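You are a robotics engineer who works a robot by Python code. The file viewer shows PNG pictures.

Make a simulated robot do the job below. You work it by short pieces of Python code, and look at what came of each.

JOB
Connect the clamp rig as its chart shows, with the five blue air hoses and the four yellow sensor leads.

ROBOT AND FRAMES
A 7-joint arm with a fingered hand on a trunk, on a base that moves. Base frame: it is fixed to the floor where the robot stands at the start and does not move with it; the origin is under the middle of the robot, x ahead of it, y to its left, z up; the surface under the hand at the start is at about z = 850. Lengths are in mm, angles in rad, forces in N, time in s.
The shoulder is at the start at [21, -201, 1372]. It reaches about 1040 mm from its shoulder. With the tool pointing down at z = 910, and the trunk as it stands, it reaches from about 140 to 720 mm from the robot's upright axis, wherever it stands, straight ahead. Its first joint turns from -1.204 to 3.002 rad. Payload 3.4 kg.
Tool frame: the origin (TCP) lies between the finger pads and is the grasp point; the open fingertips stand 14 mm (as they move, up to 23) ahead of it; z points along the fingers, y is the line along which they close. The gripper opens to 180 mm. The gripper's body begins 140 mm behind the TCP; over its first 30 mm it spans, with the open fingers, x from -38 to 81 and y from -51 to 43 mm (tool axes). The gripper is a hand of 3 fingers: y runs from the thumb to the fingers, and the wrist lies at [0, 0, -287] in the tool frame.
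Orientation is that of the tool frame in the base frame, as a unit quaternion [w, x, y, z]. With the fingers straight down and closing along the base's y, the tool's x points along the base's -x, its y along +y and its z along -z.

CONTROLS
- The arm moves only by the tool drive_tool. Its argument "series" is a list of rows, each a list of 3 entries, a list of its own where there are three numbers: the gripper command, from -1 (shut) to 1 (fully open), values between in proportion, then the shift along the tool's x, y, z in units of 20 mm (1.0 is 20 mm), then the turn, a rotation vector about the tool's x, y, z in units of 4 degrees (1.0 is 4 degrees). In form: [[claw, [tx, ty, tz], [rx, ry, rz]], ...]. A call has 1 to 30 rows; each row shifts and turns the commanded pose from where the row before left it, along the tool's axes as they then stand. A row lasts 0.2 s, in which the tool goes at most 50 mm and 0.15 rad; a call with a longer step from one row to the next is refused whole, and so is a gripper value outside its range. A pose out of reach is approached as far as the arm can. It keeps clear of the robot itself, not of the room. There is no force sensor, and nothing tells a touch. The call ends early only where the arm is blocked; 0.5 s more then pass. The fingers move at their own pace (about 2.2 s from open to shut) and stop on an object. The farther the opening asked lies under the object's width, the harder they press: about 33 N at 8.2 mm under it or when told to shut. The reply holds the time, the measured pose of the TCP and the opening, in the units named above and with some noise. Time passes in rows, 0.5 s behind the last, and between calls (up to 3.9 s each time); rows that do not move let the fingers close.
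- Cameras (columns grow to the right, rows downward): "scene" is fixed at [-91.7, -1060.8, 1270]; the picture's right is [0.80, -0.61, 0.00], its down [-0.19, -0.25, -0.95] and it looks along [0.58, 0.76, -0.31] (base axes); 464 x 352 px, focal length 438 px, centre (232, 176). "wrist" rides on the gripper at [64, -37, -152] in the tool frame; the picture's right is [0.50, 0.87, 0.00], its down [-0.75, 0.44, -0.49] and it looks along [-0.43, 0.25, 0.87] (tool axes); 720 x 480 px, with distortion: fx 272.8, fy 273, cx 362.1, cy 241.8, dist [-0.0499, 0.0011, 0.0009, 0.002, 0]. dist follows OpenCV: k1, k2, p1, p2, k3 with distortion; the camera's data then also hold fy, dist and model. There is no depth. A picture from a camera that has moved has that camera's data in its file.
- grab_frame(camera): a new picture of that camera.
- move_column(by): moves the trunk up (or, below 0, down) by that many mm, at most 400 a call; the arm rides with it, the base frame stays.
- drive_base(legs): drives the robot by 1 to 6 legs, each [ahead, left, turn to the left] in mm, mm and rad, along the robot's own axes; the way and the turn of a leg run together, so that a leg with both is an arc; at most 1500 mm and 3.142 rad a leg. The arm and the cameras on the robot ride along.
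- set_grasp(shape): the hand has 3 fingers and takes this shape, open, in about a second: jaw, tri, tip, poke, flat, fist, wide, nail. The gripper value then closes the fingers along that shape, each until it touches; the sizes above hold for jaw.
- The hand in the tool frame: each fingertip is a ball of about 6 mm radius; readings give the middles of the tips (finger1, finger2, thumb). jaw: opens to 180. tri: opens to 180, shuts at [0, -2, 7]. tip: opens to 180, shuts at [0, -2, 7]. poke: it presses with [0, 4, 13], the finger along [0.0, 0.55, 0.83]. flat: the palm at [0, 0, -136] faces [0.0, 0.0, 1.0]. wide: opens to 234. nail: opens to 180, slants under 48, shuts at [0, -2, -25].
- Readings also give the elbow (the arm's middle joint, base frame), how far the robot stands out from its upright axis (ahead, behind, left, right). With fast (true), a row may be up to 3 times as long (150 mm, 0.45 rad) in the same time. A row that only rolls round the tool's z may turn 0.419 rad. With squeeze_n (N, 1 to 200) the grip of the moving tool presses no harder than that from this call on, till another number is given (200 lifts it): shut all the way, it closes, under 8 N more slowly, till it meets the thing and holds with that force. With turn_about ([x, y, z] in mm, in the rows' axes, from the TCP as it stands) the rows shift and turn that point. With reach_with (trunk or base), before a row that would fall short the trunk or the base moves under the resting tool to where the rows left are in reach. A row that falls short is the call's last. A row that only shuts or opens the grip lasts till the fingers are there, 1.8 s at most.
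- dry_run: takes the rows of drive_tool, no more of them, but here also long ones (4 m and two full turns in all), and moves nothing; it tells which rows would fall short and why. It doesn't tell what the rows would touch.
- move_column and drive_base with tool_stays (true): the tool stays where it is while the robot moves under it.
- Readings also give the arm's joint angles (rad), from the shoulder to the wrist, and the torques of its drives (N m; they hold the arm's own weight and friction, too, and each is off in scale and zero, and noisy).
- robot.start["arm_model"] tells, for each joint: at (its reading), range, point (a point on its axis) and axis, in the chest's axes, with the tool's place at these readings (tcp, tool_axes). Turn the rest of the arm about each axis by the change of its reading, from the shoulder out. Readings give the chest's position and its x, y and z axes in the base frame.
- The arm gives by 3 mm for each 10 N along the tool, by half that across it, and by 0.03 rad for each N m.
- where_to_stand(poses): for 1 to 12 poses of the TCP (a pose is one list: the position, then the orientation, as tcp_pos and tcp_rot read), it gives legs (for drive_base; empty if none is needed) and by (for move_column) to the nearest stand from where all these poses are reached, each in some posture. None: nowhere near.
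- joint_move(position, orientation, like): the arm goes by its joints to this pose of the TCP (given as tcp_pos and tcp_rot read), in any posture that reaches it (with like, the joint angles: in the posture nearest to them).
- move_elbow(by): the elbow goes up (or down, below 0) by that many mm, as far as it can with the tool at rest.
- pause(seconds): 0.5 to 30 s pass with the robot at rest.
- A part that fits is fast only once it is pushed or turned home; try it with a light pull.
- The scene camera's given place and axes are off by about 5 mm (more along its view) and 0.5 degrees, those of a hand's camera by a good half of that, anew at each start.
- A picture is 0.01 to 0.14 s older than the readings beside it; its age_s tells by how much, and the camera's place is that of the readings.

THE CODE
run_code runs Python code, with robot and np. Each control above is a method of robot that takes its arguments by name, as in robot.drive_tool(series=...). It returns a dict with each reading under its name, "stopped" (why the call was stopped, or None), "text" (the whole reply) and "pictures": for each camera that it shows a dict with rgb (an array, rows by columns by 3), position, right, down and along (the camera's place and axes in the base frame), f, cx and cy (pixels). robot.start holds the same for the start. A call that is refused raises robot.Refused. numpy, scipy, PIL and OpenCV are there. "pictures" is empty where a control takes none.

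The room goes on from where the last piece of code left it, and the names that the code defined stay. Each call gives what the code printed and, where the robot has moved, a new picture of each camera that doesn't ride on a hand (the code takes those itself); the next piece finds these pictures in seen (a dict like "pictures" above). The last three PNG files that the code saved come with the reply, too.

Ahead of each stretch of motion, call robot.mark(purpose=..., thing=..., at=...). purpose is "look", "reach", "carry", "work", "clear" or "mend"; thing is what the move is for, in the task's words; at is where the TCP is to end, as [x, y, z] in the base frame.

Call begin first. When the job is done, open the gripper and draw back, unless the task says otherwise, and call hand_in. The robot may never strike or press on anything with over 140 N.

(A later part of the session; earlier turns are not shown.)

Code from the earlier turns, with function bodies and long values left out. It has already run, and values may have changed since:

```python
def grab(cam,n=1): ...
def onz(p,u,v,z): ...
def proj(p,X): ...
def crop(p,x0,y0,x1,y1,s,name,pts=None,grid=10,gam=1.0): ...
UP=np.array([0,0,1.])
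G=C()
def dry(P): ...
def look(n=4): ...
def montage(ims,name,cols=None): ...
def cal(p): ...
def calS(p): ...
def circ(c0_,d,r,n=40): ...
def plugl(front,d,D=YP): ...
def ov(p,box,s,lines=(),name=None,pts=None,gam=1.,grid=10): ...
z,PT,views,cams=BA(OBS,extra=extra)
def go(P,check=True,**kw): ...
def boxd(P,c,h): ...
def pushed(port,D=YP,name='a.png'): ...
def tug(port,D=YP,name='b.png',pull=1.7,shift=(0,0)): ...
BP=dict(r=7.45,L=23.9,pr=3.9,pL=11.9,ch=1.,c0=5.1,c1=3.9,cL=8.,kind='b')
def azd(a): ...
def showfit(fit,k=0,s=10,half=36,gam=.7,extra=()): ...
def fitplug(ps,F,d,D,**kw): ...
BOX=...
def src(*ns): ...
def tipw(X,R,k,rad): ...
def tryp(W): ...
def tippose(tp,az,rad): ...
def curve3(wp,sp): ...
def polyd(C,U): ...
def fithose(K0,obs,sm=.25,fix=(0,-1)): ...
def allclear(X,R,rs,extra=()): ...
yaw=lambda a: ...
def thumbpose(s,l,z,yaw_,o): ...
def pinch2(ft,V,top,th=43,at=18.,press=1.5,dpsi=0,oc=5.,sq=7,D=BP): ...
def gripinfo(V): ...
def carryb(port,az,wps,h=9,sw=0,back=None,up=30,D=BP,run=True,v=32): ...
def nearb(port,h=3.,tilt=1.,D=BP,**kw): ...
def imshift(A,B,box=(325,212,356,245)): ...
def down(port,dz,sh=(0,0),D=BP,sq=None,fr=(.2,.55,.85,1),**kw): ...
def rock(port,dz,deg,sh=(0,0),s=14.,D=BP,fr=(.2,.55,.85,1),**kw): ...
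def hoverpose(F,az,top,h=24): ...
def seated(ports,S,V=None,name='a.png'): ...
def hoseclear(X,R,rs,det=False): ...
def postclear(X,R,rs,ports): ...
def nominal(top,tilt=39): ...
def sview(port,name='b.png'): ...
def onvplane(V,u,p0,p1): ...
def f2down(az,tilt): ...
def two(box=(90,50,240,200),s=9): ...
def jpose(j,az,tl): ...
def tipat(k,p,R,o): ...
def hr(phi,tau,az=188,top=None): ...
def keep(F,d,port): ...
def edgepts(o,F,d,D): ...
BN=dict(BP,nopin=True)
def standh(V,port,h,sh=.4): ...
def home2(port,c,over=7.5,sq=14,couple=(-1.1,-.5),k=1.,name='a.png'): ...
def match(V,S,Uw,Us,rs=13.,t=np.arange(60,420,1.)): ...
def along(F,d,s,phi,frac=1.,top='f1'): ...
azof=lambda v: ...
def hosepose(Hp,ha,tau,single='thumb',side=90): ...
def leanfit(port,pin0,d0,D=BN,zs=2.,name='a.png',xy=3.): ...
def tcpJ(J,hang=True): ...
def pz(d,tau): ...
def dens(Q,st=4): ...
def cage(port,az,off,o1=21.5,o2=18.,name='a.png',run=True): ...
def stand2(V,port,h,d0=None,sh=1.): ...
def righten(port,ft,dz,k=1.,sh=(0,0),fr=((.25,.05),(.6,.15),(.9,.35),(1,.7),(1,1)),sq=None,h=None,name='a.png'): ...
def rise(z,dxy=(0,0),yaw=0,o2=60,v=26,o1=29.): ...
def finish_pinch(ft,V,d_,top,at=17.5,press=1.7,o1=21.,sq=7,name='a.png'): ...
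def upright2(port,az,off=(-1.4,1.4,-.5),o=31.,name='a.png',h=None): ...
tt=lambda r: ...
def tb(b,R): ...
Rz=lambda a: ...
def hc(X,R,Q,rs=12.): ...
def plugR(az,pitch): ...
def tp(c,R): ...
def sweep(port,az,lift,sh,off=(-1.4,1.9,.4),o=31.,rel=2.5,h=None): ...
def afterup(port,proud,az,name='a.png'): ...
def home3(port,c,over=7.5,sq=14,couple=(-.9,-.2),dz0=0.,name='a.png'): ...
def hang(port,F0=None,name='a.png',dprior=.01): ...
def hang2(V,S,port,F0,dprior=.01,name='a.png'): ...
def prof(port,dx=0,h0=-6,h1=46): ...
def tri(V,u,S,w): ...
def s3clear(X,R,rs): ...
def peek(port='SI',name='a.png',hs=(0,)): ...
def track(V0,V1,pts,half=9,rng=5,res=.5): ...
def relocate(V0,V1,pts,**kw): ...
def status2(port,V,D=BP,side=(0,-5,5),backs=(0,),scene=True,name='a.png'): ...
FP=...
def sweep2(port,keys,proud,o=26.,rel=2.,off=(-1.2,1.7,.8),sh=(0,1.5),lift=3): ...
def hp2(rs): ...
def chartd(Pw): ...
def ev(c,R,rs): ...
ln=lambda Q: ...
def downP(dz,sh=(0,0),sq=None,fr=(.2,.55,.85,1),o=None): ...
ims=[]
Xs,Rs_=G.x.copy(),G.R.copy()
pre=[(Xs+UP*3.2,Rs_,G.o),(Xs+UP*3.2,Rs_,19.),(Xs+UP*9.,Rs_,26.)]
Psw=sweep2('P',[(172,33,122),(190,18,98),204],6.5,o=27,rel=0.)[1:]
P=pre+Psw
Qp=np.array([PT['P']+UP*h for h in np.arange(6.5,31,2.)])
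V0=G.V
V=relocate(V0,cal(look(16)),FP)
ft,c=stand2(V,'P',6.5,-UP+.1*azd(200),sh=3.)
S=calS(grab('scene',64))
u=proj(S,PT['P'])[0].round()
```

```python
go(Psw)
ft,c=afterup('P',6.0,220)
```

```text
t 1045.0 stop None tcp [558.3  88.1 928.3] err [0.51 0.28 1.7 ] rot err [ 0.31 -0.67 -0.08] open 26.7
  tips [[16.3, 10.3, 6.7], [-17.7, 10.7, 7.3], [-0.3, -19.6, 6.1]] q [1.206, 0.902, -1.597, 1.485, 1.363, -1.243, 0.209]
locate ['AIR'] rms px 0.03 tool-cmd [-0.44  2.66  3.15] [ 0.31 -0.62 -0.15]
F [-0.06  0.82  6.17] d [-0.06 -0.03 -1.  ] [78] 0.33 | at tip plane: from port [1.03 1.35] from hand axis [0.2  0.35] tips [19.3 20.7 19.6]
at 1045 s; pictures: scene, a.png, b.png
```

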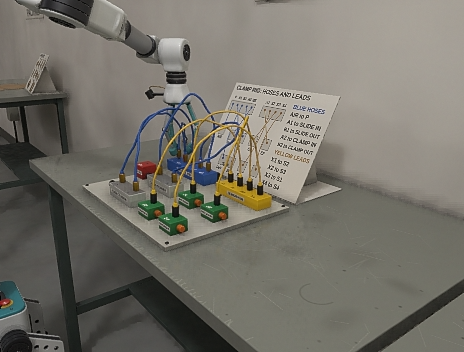

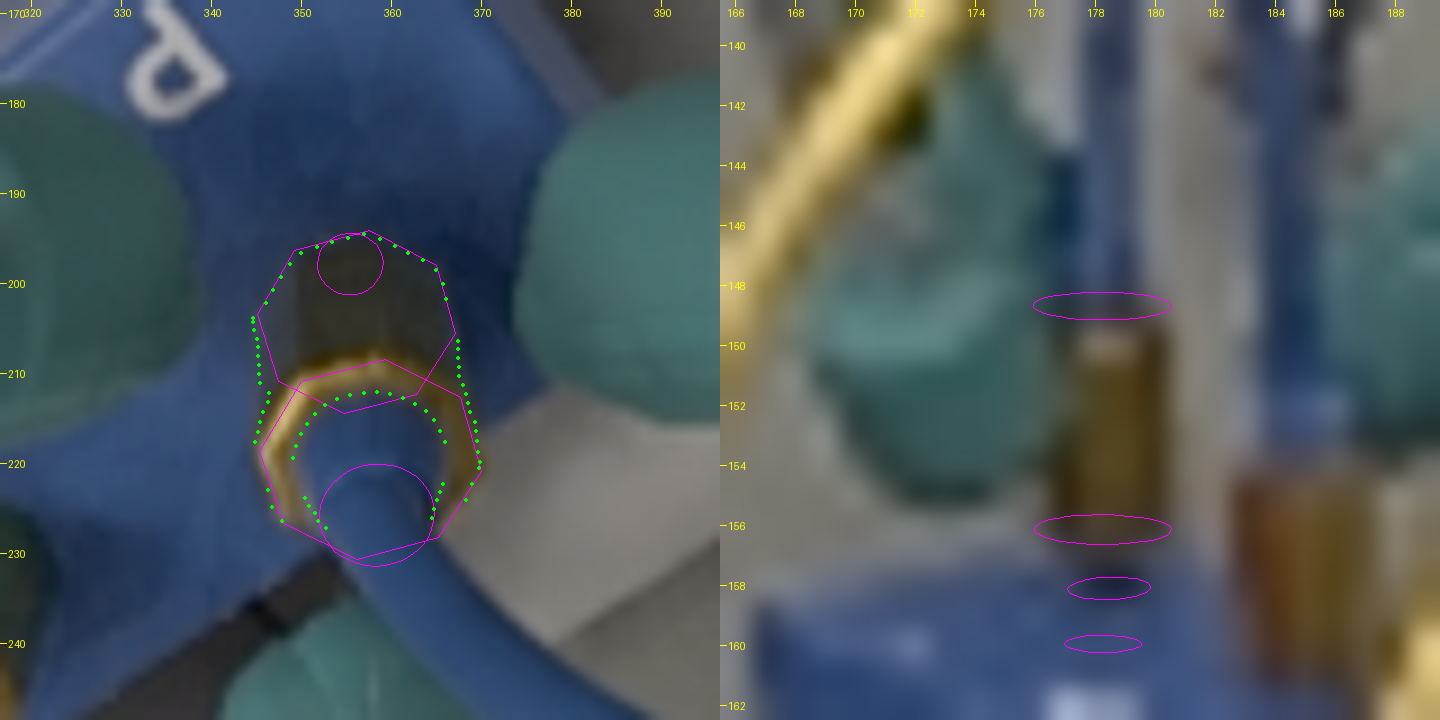

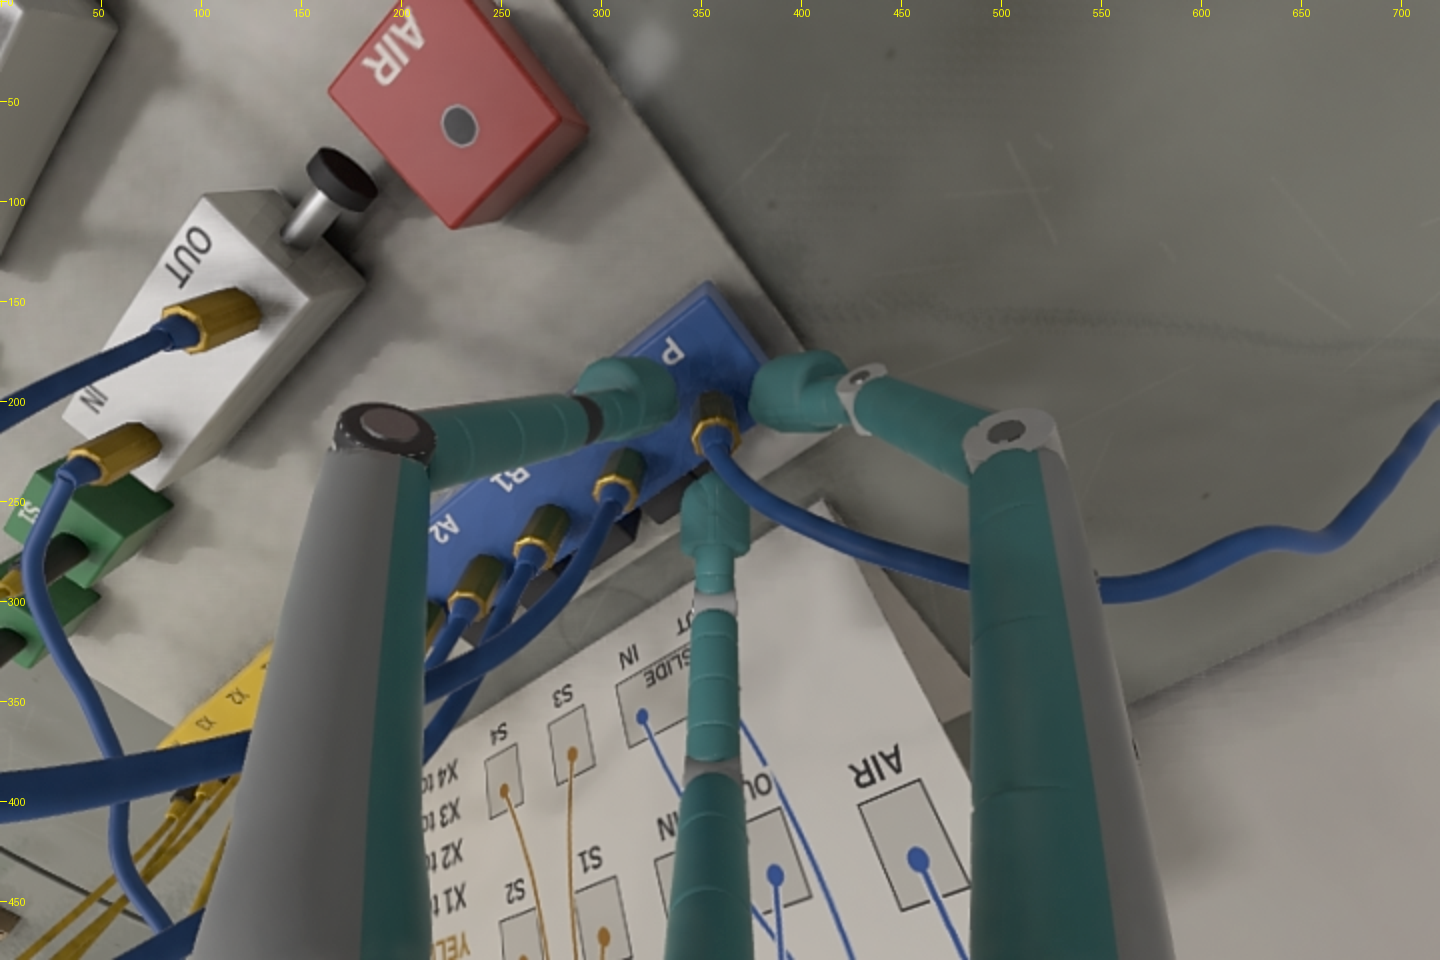

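```python
G.proud=5.6
robot.mark(purpose='work',thing=G.thing+', press home in P',at=(G.x-UP*8).tolist())
V=home3('P',c,over=7.5,sq=14,dz0=1.5)
```

```text
t 1048.0 stop None tcp [550.   81.3 914.2] err [-4.45 -3.27  2.2 ] rot err [ 0.46 -0.17 -0.17] open 10.1
  tips [[6.6, 0.0, 4.2], [-6.5, 1.2, 4.6], [0.6, -3.6, 4.0]] q [1.182, 0.902, -1.599, 1.466, 1.358, -1.223, 0.197]
locate ['AIR'] rms px 0.03 tool-cmd [-4.96 -0.03  3.57] [ 0.35 -0.38 -0.18]
tcp-port [-7.01 -4.96 18.67] hand sank 12.7 (was proud 5.6), force about 1 N | fit [0.79 0.4  7.24] [-0.1  -0.05 -0.99]
[[ 6.6  0.   4.2]
 [-6.5  1.2  4.6]
 [ 0.6 -3.6  4. ]] [6.6 6.6 3.6]
at 1048 s; pictures: scene, a.png
```

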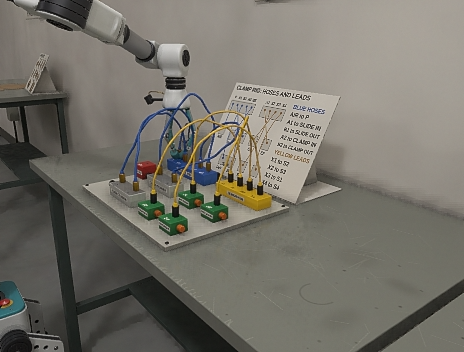

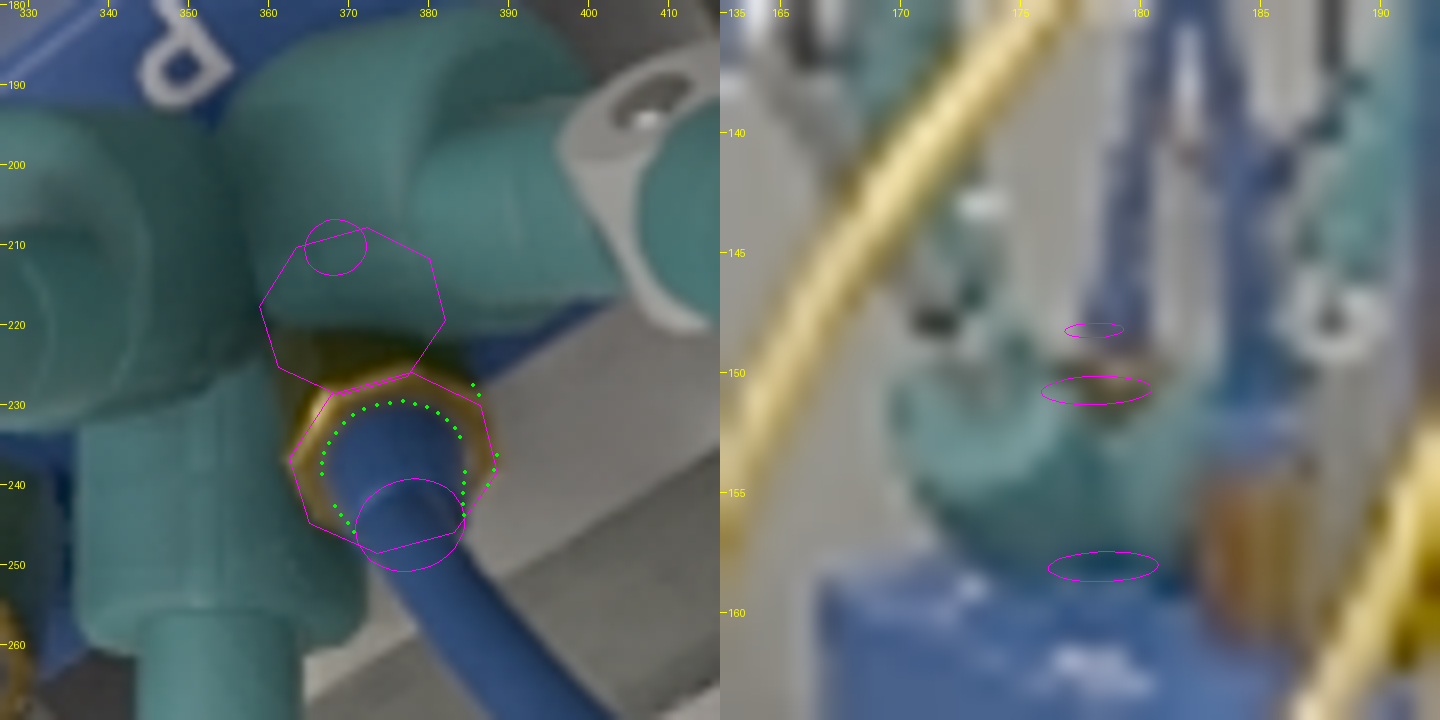

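```python
robot.mark(purpose='mend',thing=G.thing+', centre the grip again',at=[557.8,87.8,925.])
Rr=G.R.copy();X1=G.x+[-3.6,-2.3,0];X2=np.array([558.3,88.2,925.])
go([(X1,Rr,0.),(X1,Rr,27.),(X1+(X2-X1)*[.7,.7,.3],Rr,27.),(X1+(X2-X1)*[.95,.95,.8],Rr,27.),(X2,Rr,27.)])
ft,c=afterup('P',6.5,220)
```

```text
t 1050.3 stop None tcp [558.3  88.9 926.5] err [0.  0.7 1.5] rot err [ 0.53 -0.49 -0.08] open 27.1
  tips [[17.8, 10.0, 6.6], [-17.6, 11.1, 7.9], [0.0, -20.1, 6.6]] q [1.197, 0.901, -1.588, 1.478, 1.358, -1.244, 0.206]
locate ['AIR'] rms px 0.03 tool-cmd [-0.25  2.02  2.9 ] [ 0.4  -0.46 -0.13]
F [0.17 1.24 6.5 ] d [-0.09 -0.02 -1.  ] [77] 0.29 | at tip plane: from port [1.67 1.65] from hand axis [0.15 0.92] tips [20.4 20.8 20.1]
at 1050 s; pictures: scene, a.png, b.png
```

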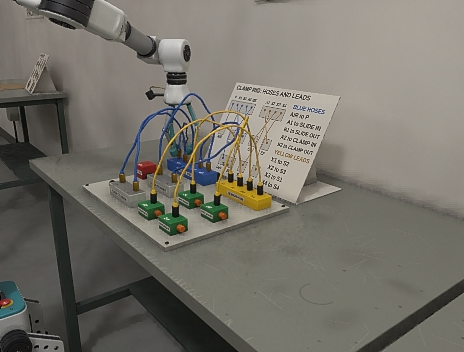

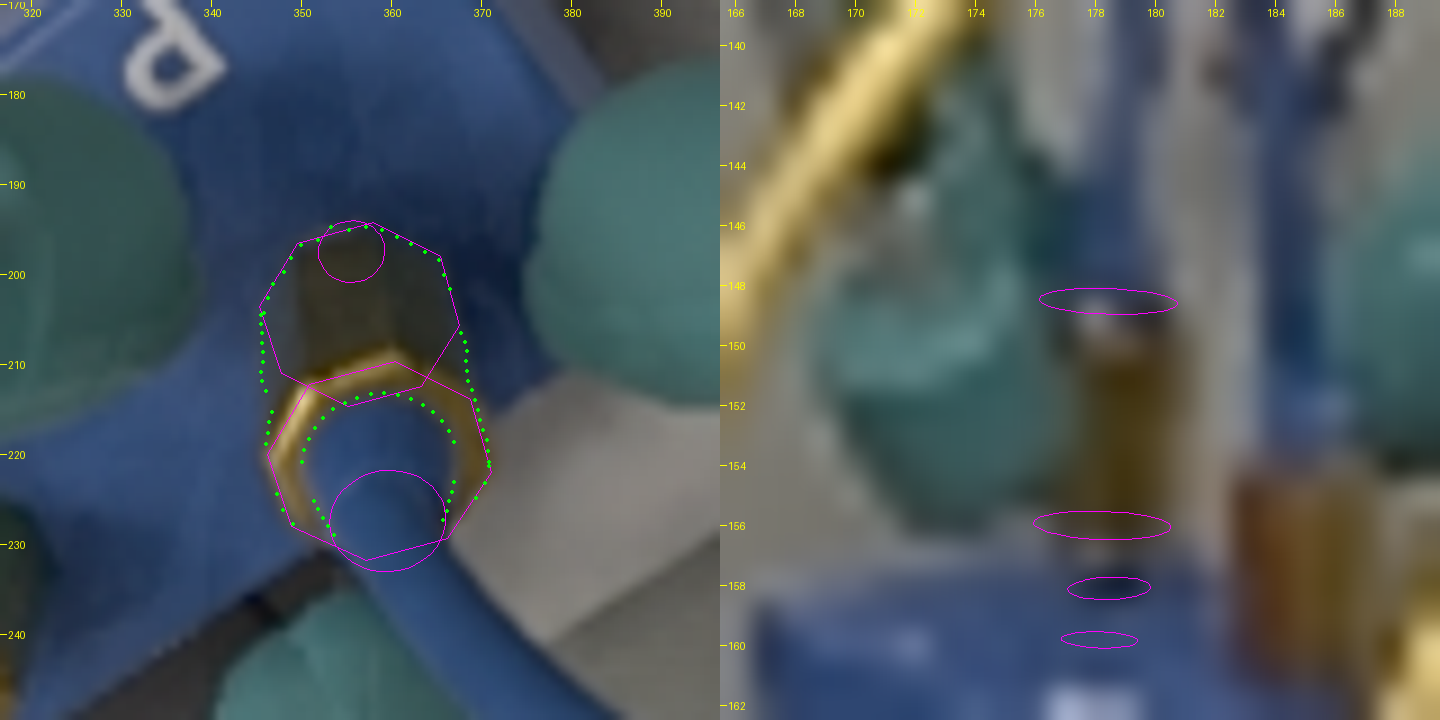

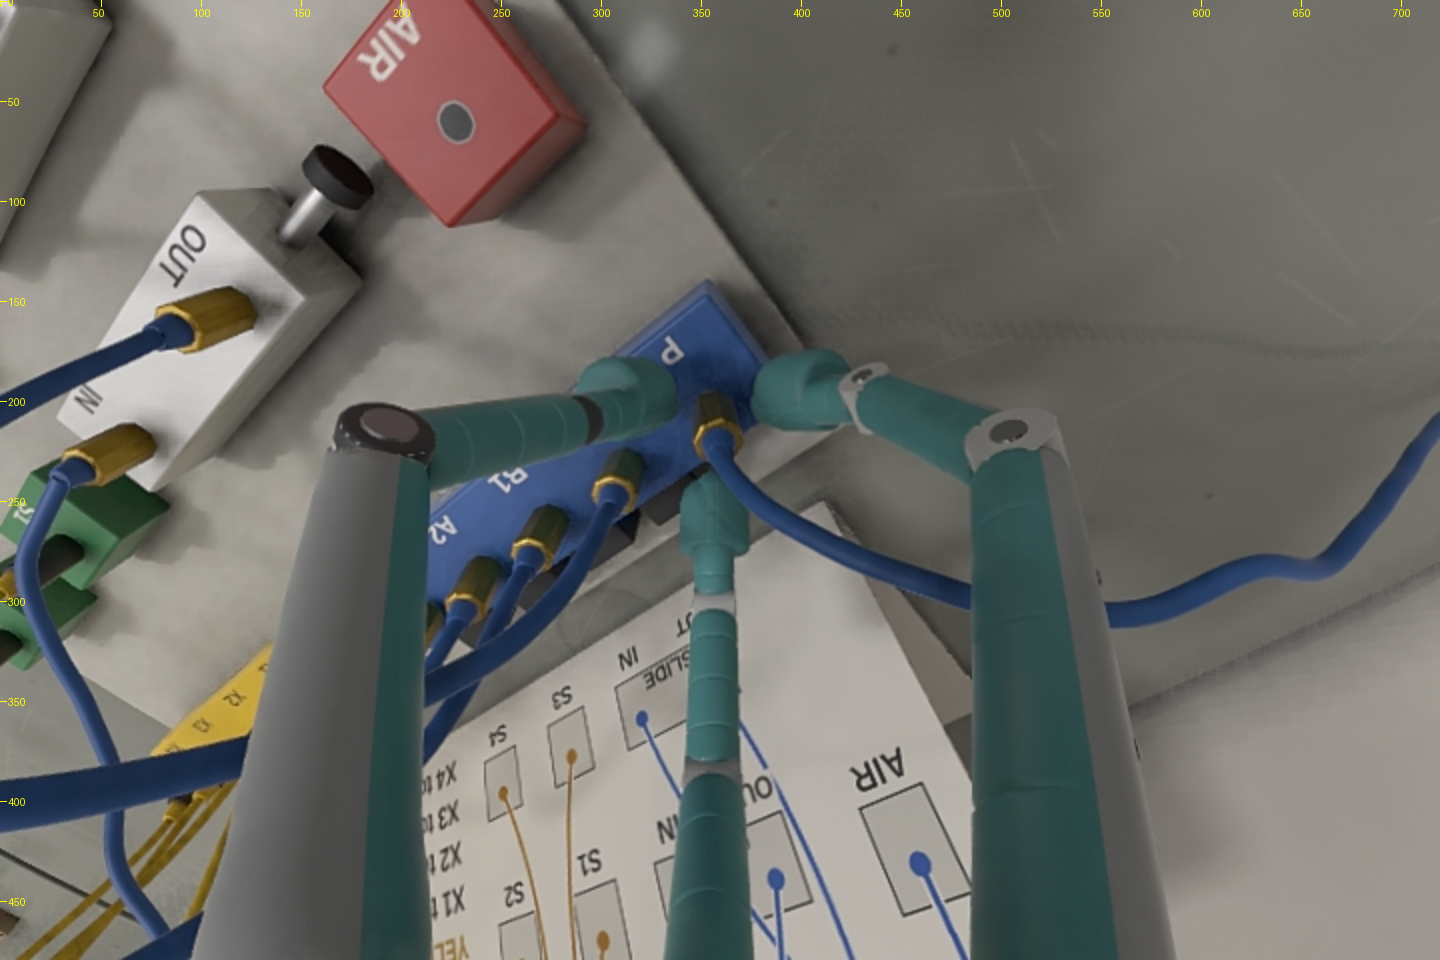

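```python
V0=G.V;x,R=V0['tool'];G.off=x-G.x;G.h1=(x-PT['P'])[2];G.proud=6.5
X1=G.x+[.3,.7,0]
robot.mark(purpose='work',thing=G.thing+', press home in P',at=(G.x-UP*10).tolist())
go([(X1,Rr,27.),(X1,Rr,0.)]+[(X1+np.array([-.9*u,-.2*u,-6.5*t]),Rr,0.) for t,u in((.15,.4),(.45,.8),(.8,1),(1,1))],squeeze_n=13)
V=pushed('P',BN);print(V['tips'],np.linalg.norm(V['tips'][:,:2],axis=1).round(1))
```

```text
t 1052.5 stop None tcp [558.6  89.8 925.7] err [0.9 1.1 7.2] rot err [ 0.41 -0.68 -0.08] open 12.8
  tips [[9.4, 6.1, 6.6], [-9.1, 5.7, 6.5], [0.3, -10.7, 6.1]] q [1.192, 0.895, -1.587, 1.475, 1.353, -1.241, 0.208]
locate ['AIR'] rms px 0.03 tool-cmd [-0.09  2.63  7.73] [ 0.38 -0.71 -0.18]
tcp-port [ 1.11  1.83 29.33] hand sank 1.7 (was proud 6.5), force about 16 N | fit [0.28 0.58 4.34] [-0.08 -0.03 -1.  ]
[[  9.4   6.1   6.6]
 [ -9.1   5.7   6.5]
 [  0.3 -10.7   6.1]] [11.2 10.7 10.7]
at 1053 s; pictures: scene, a.png
```

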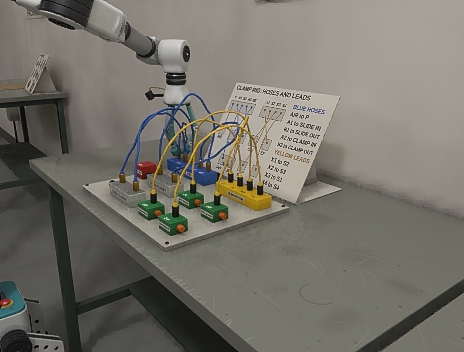

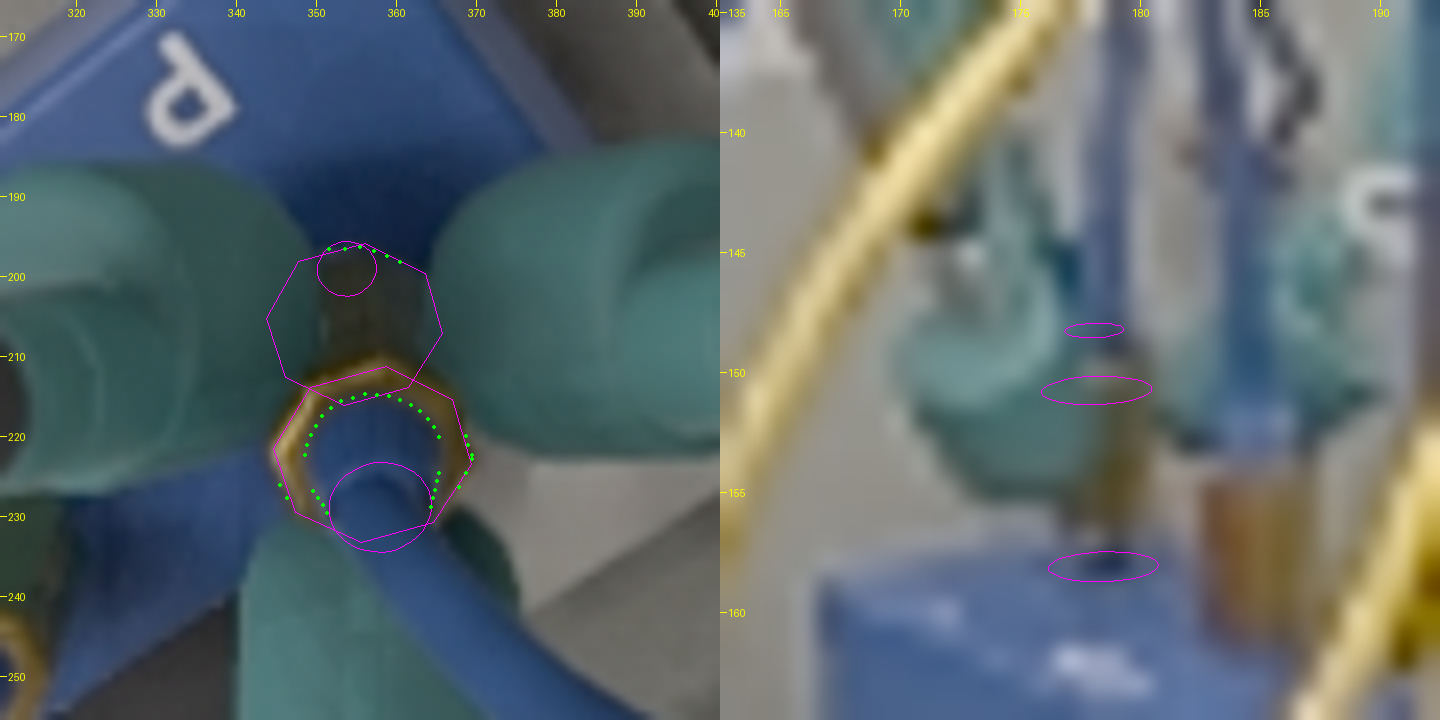

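```python
X1=G.x.copy()
go([(X1+np.array(a),Rr,0.) for a in((-.7,-.7,-.8),(-1.1,-.3,-2.6),(-.8,-1.1,-4.4),(-1.2,-.5,-5.9),(-1.,-.7,-6.6))],squeeze_n=15)
V=pushed('P',BN);print(V['tips'],np.linalg.norm(V['tips'][:,:2],axis=1).round(1))
```

```text
t 1054.0 stop None tcp [557.3  89.2 918.7] err [0.6 1.2 6.8] rot err [ 0.5  -0.74 -0.08] open 13.6
  tips [[9.0, 4.8, 7.0], [-8.9, 6.0, 6.8], [0.3, -10.7, 6.1]] q [1.213, 0.892, -1.625, 1.466, 1.37, -1.216, 0.206]
locate ['AIR'] rms px 0.02 tool-cmd [0.42 2.92 7.66] [ 0.39 -0.75 -0.18]
tcp-port [ 0.62  1.42 22.66] hand sank 8.3 (was proud 6.5), force about 16 N | fit [-0.13  0.02 -0.98] [-0.04 -0.03 -1.  ]
[[  9.    4.8   7. ]
 [ -8.9   6.    6.8]
 [  0.3 -10.7   6.1]] [10.2 10.7 10.7]
at 1054 s; pictures: scene, a.png
```

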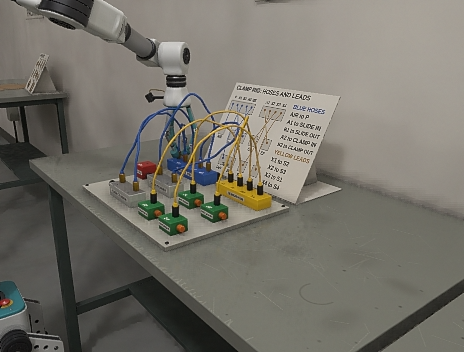

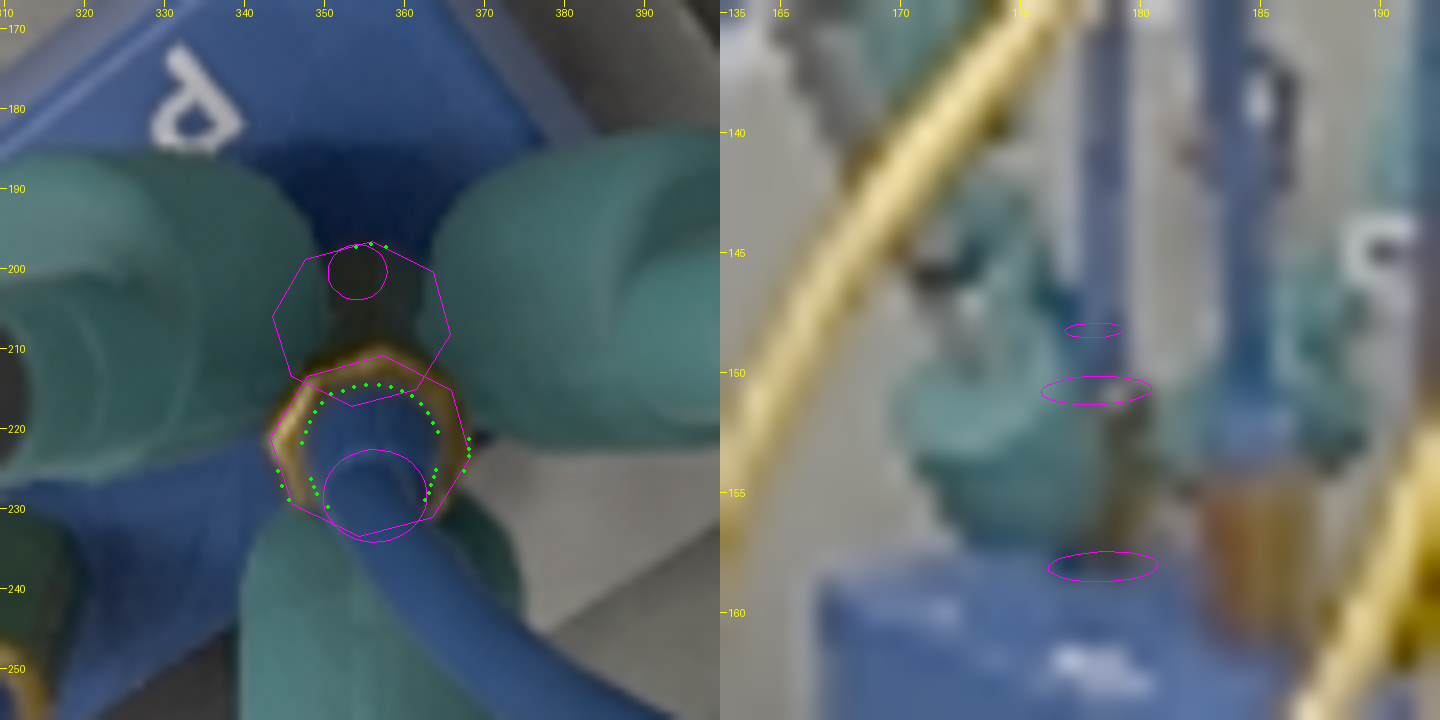

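```python
X1=G.x.copy()
go([(X1+np.array(a),Rr,0.) for a in((-.2,-.2,-1.2),(-.35,-.3,-2.5),(-.4,-.3,-3.))],squeeze_n=15)
V=pushed('P',BN);print(V['tips'],np.linalg.norm(V['tips'][:,:2],axis=1).round(1))
```

```text
t 1054.8 stop None tcp [557.5  89.2 918.3] err [1.2 1.5 9.4] rot err [ 0.5  -0.74 -0.08] open 13.8
  tips [[9.0, 4.8, 7.0], [-9.1, 5.3, 6.5], [-0.6, -12.1, 6.0]] q [1.211, 0.892, -1.625, 1.463, 1.37, -1.215, 0.204]
locate ['AIR'] rms px 0.02 tool-cmd [ 1.    3.19 10.22] [ 0.4  -0.82 -0.23]
tcp-port [ 0.8   1.39 22.22] hand sank 8.8 (was proud 6.5), force about 24 N | fit [-0.16  0.11 -1.61] [-0.04 -0.02 -1.  ]
[[  9.    4.8   7. ]
 [ -9.1   5.3   6.5]
 [ -0.6 -12.1   6. ]] [10.2 10.5 12.1]
at 1055 s; pictures: scene, a.png
```

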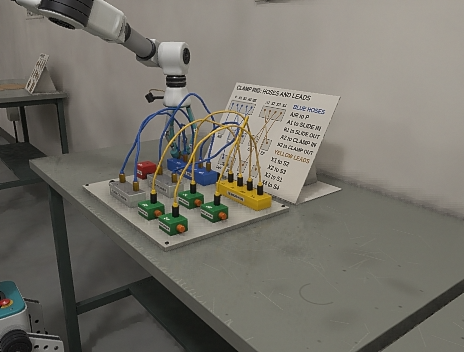

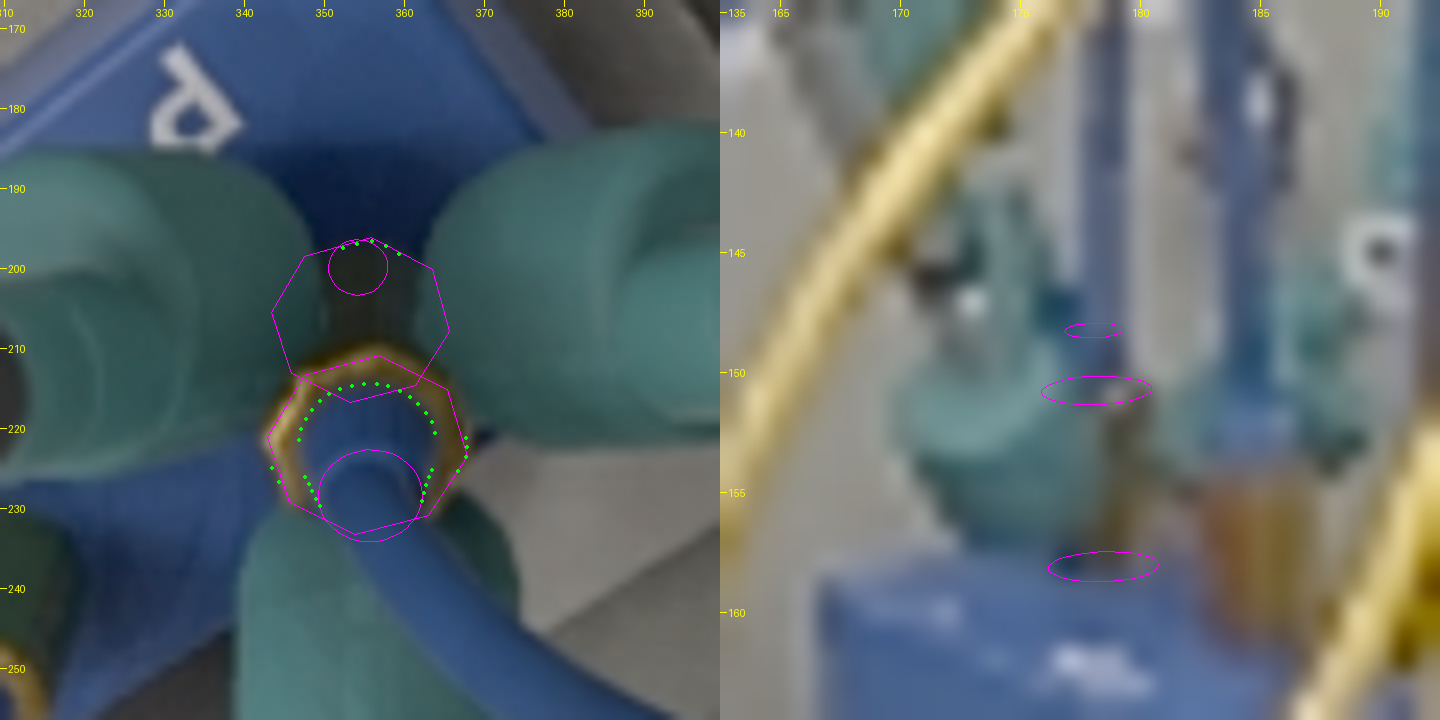

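```python
robot.mark(purpose='work',thing=G.thing+', light pull test at P',at=(G.x+UP*11).tolist())
tug('P',BN,shift=(1.2,.5));print(G.V['tips'])
```

```text
t 1055.9 stop None tcp [558.3  88.6 920.8] err [0.8  0.4  1.11] rot err [ 0.53 -0.49 -0.08] open 13.4
  tips [[8.4, 4.8, 6.6], [-9.1, 5.3, 6.5], [0.4, -12.1, 6.2]] q [1.213, 0.901, -1.623, 1.48, 1.368, -1.223, 0.211]
locate ['AIR'] rms px 0.03 tool-cmd [-0.39  2.82  1.92] [ 0.46 -0.51 -0.13]
tcp-port [ 0.61  1.52 24.7 ] hand sank 6.3 (was proud 6.5), force about -3 N | fit [-0.16  0.01 -0.17] [-0.03 -0.03 -1.  ]
rose by 2.5 under the pull
[[  8.4   4.8   6.6]
 [ -9.1   5.3   6.5]
 [  0.4 -12.1   6.2]]
at 1056 s; pictures: scene, b.png
```

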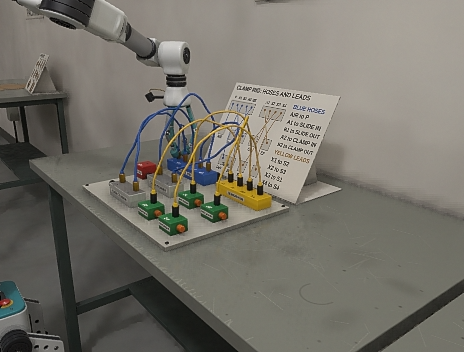

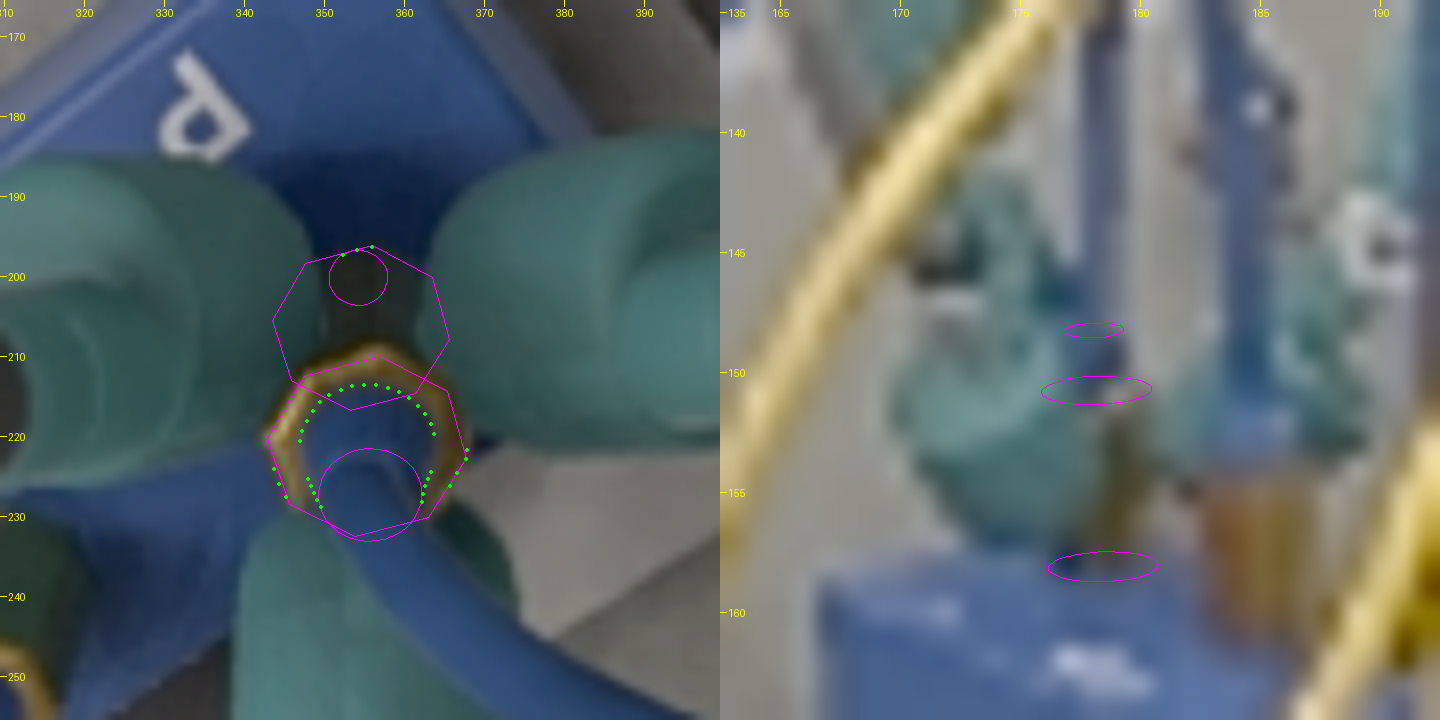

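```python
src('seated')
S=calS(grab('scene',96));G.S=S;V=G.V
crop(S,130,100,230,170,14,'a.png',gam=.8,grid=5)
crop(V,0,0,720,480,2,'b.png',grid=50,gam=.8)
montage([ov(S,(170,143,212,172),30,[circ(PT[k]+UP*h,UP,7.3) for k in('P','A1','B1','A2','B2') for h in(0,23.7)],gam=.8,grid=2)],'c.png')
```

```text
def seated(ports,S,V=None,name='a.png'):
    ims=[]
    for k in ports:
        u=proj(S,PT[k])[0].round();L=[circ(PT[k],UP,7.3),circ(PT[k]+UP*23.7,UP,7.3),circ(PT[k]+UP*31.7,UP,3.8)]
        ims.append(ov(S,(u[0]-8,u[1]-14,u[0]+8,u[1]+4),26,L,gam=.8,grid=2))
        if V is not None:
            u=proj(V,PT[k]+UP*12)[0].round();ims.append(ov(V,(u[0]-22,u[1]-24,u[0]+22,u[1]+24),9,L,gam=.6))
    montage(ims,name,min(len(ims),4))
at 1056 s; pictures: a.png, b.png, c.png
```

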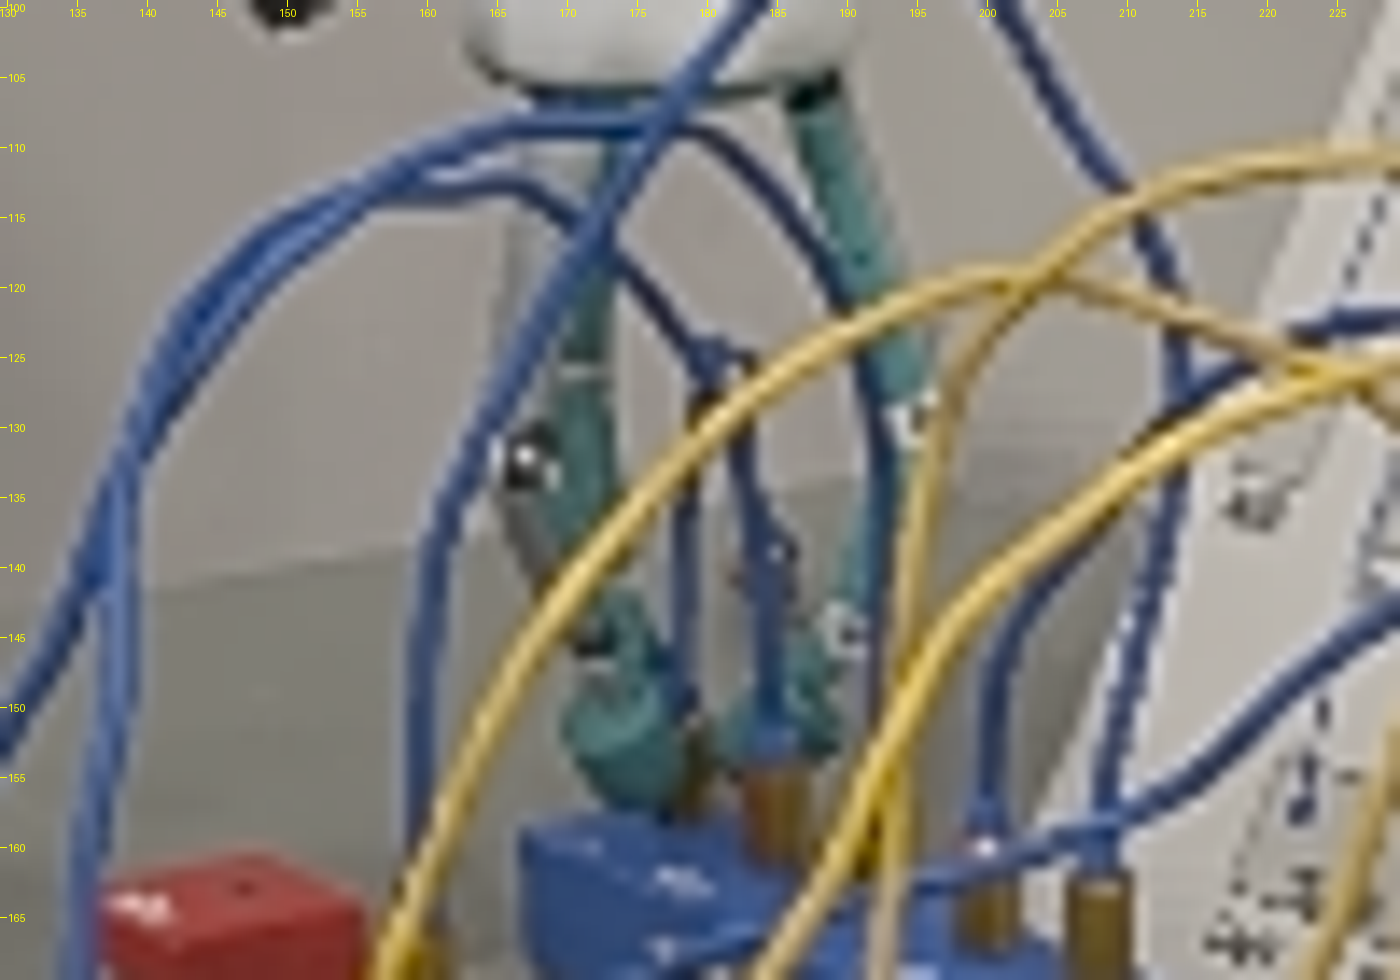

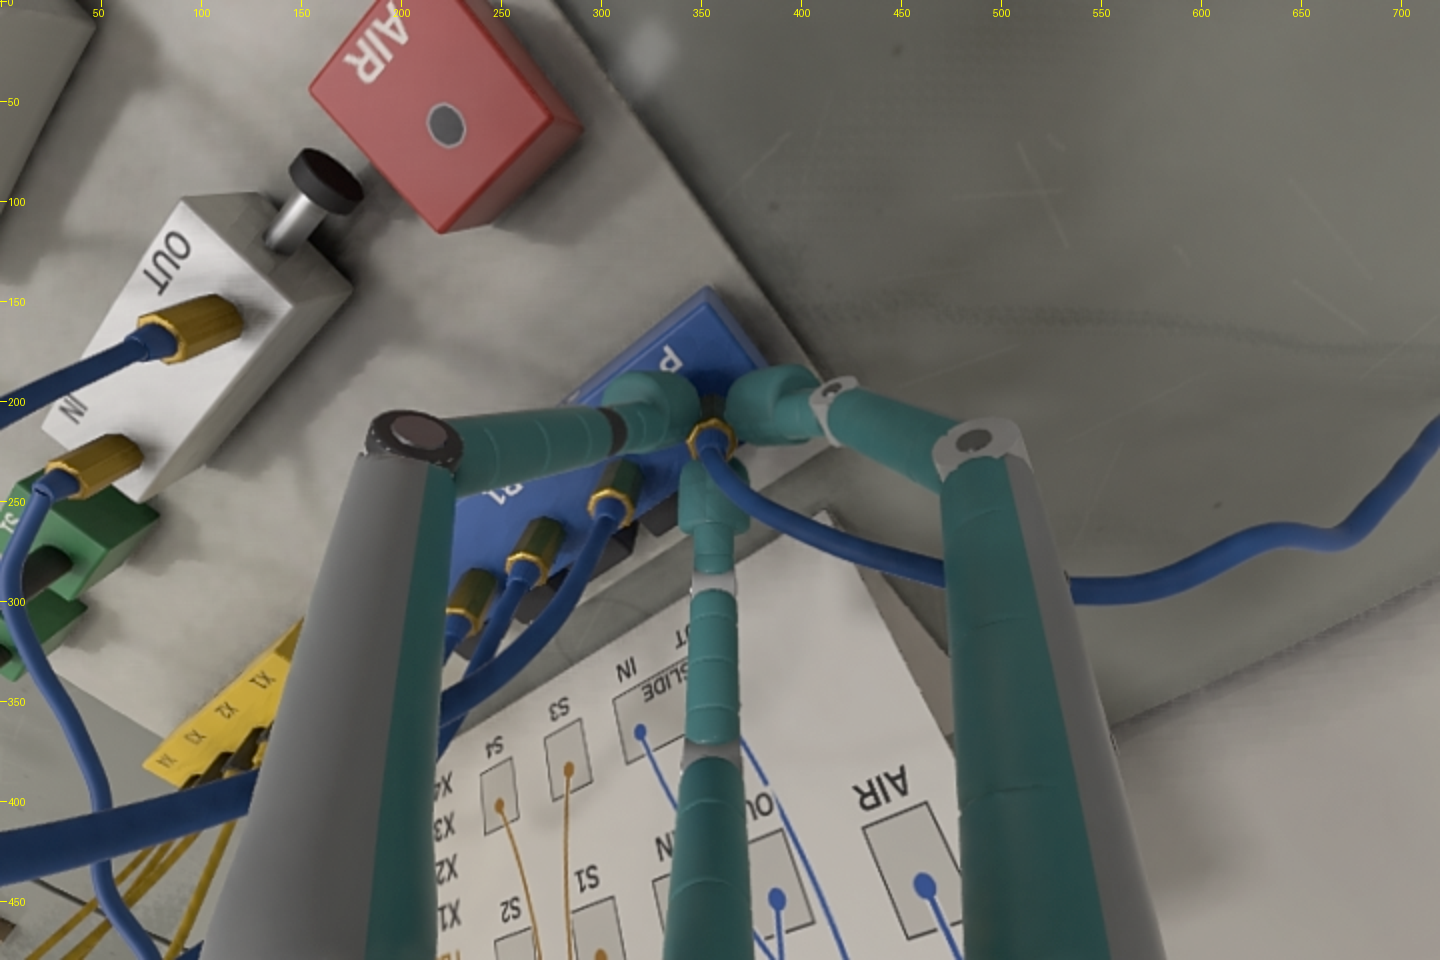

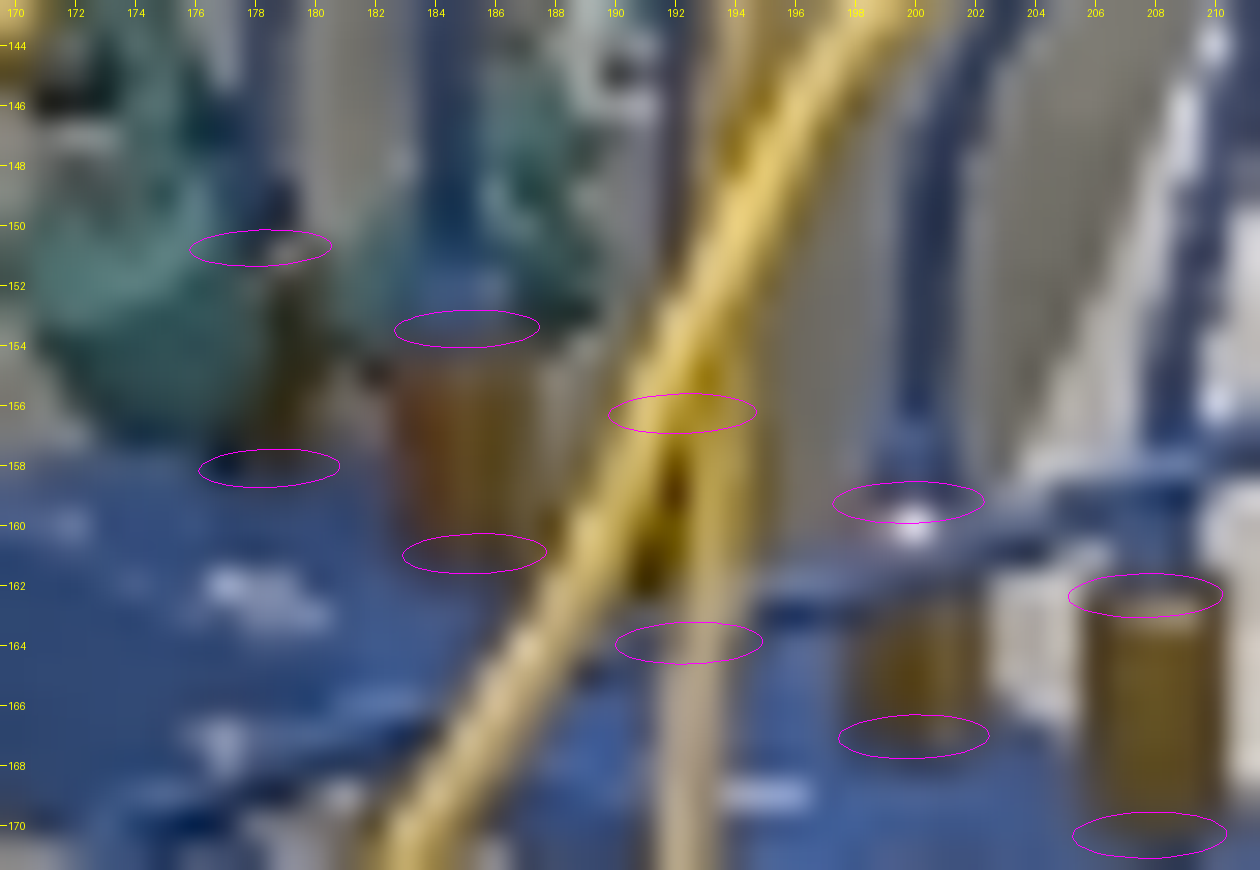

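```python
for uv in((182,141),(185,139),(184,140.5)):print(uv,onz(S,*uv,857.5))
crop(S,172,118,196,150,40,'a.png',gam=.7,grid=2)
# hose arch from the two views
for uv in((400,264),(450,283),(550,295),(600,283),(640,267),(670,267),(700,232),(719,212)):
    zs=np.arange(850,1040,1.);Q=np.array([onz(V,*uv,z) for z in zs]);uu=proj(S,Q)
    print(uv,[(int(z),q[:2].round().tolist(),u.round(1).tolist()) for z,q,u in zip(zs,Q,uu) if z in(870,900,930,960,980,1000)])
```

```text
(182, 141) [762.4  420.74 857.5 ]
(185, 139) [789.77 443.33 857.5 ]
(184, 140.5) [773.18 423.33 857.5 ]
(400, 264) [(870, [633.0, 83.0], [200.4, 162.8]), (900, [613.0, 90.0], [193.7, 154.2]), (930, [594.0, 98.0], [186.9, 145.5]), (960, [574.0, 106.0], [180.0, 136.6]), (980, [561.0, 111.0], [175.3, 130.6]), (1000, [548.0, 116.0], [170.5, 124.5])]
(450, 283) [(870, [679.0, 109.0], [207.7, 158.6]), (900, [652.0, 113.0], [200.2, 150.9]), (930, [626.0, 117.0], [192.5, 142.9]), (960, [600.0, 121.0], [184.6, 134.7]), (980, [582.0, 123.0], [179.2, 129.1]), (1000, [564.0, 126.0], [173.6, 123.4])]
(550, 295) [(870, [752.0, 183.0], [213.4, 150.7]), (900, [715.0, 176.0], [205.6, 144.4]), (930, [678.0, 169.0], [197.4, 137.8]), (960, [640.0, 162.0], [188.8, 130.9]), (980, [615.0, 157.0], [182.9, 126.1]), (1000, [591.0, 152.0], [176.7, 121.1])]
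(600, 283) [(870, [768.0, 229.0], [209.9, 147.4]), (900, [728.0, 215.0], [202.7, 141.7]), (930, [689.0, 201.0], [195.2, 135.6]), (960, [649.0, 187.0], [187.2, 129.2]), (980, [623.0, 178.0], [181.6, 124.8]), (1000, [596.0, 168.0], [175.7, 120.1])]
(640, 267) [(870, [773.0, 267.0], [205.3, 145.2]), (900, [732.0, 248.0], [198.8, 139.8]), (930, [692.0, 228.0], [191.9, 134.1]), (960, [652.0, 208.0], [184.6, 128.1]), (980, [625.0, 195.0], [179.5, 123.9]), (1000, [598.0, 182.0], [174.1, 119.4])]
(670, 267) [(870, [793.0, 294.0], [205.8, 143.0]), (900, [749.0, 270.0], [199.3, 138.0]), (930, [706.0, 247.0], [192.5, 132.7]), (960, [663.0, 223.0], [185.2, 127.0]), (980, [634.0, 207.0], [180.0, 123.0]), (1000, [605.0, 191.0], [174.6, 118.7])]
(700, 232) [(870, [767.0, 324.0], [195.8, 142.4]), (900, [727.0, 296.0], [190.6, 137.5]), (930, [688.0, 268.0], [185.1, 132.3]), (960, [649.0, 240.0], [179.1, 126.7]), (980, [622.0, 221.0], [174.9, 122.7]), (1000, [596.0, 202.0], [170.5, 118.6])]
(719, 212) [(870, [755.0, 342.0], [190.7, 142.0]), (900, [717.0, 311.0], [186.1, 137.2]), (930, [680.0, 280.0], [181.2, 132.0]), (960, [642.0, 250.0], [176.0, 126.4]), (980, [617.0, 229.0], [172.3, 122.5]), (1000, [592.0, 209.0], [168.4, 118.4])]
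at 1056 s; pictures: a.png
```

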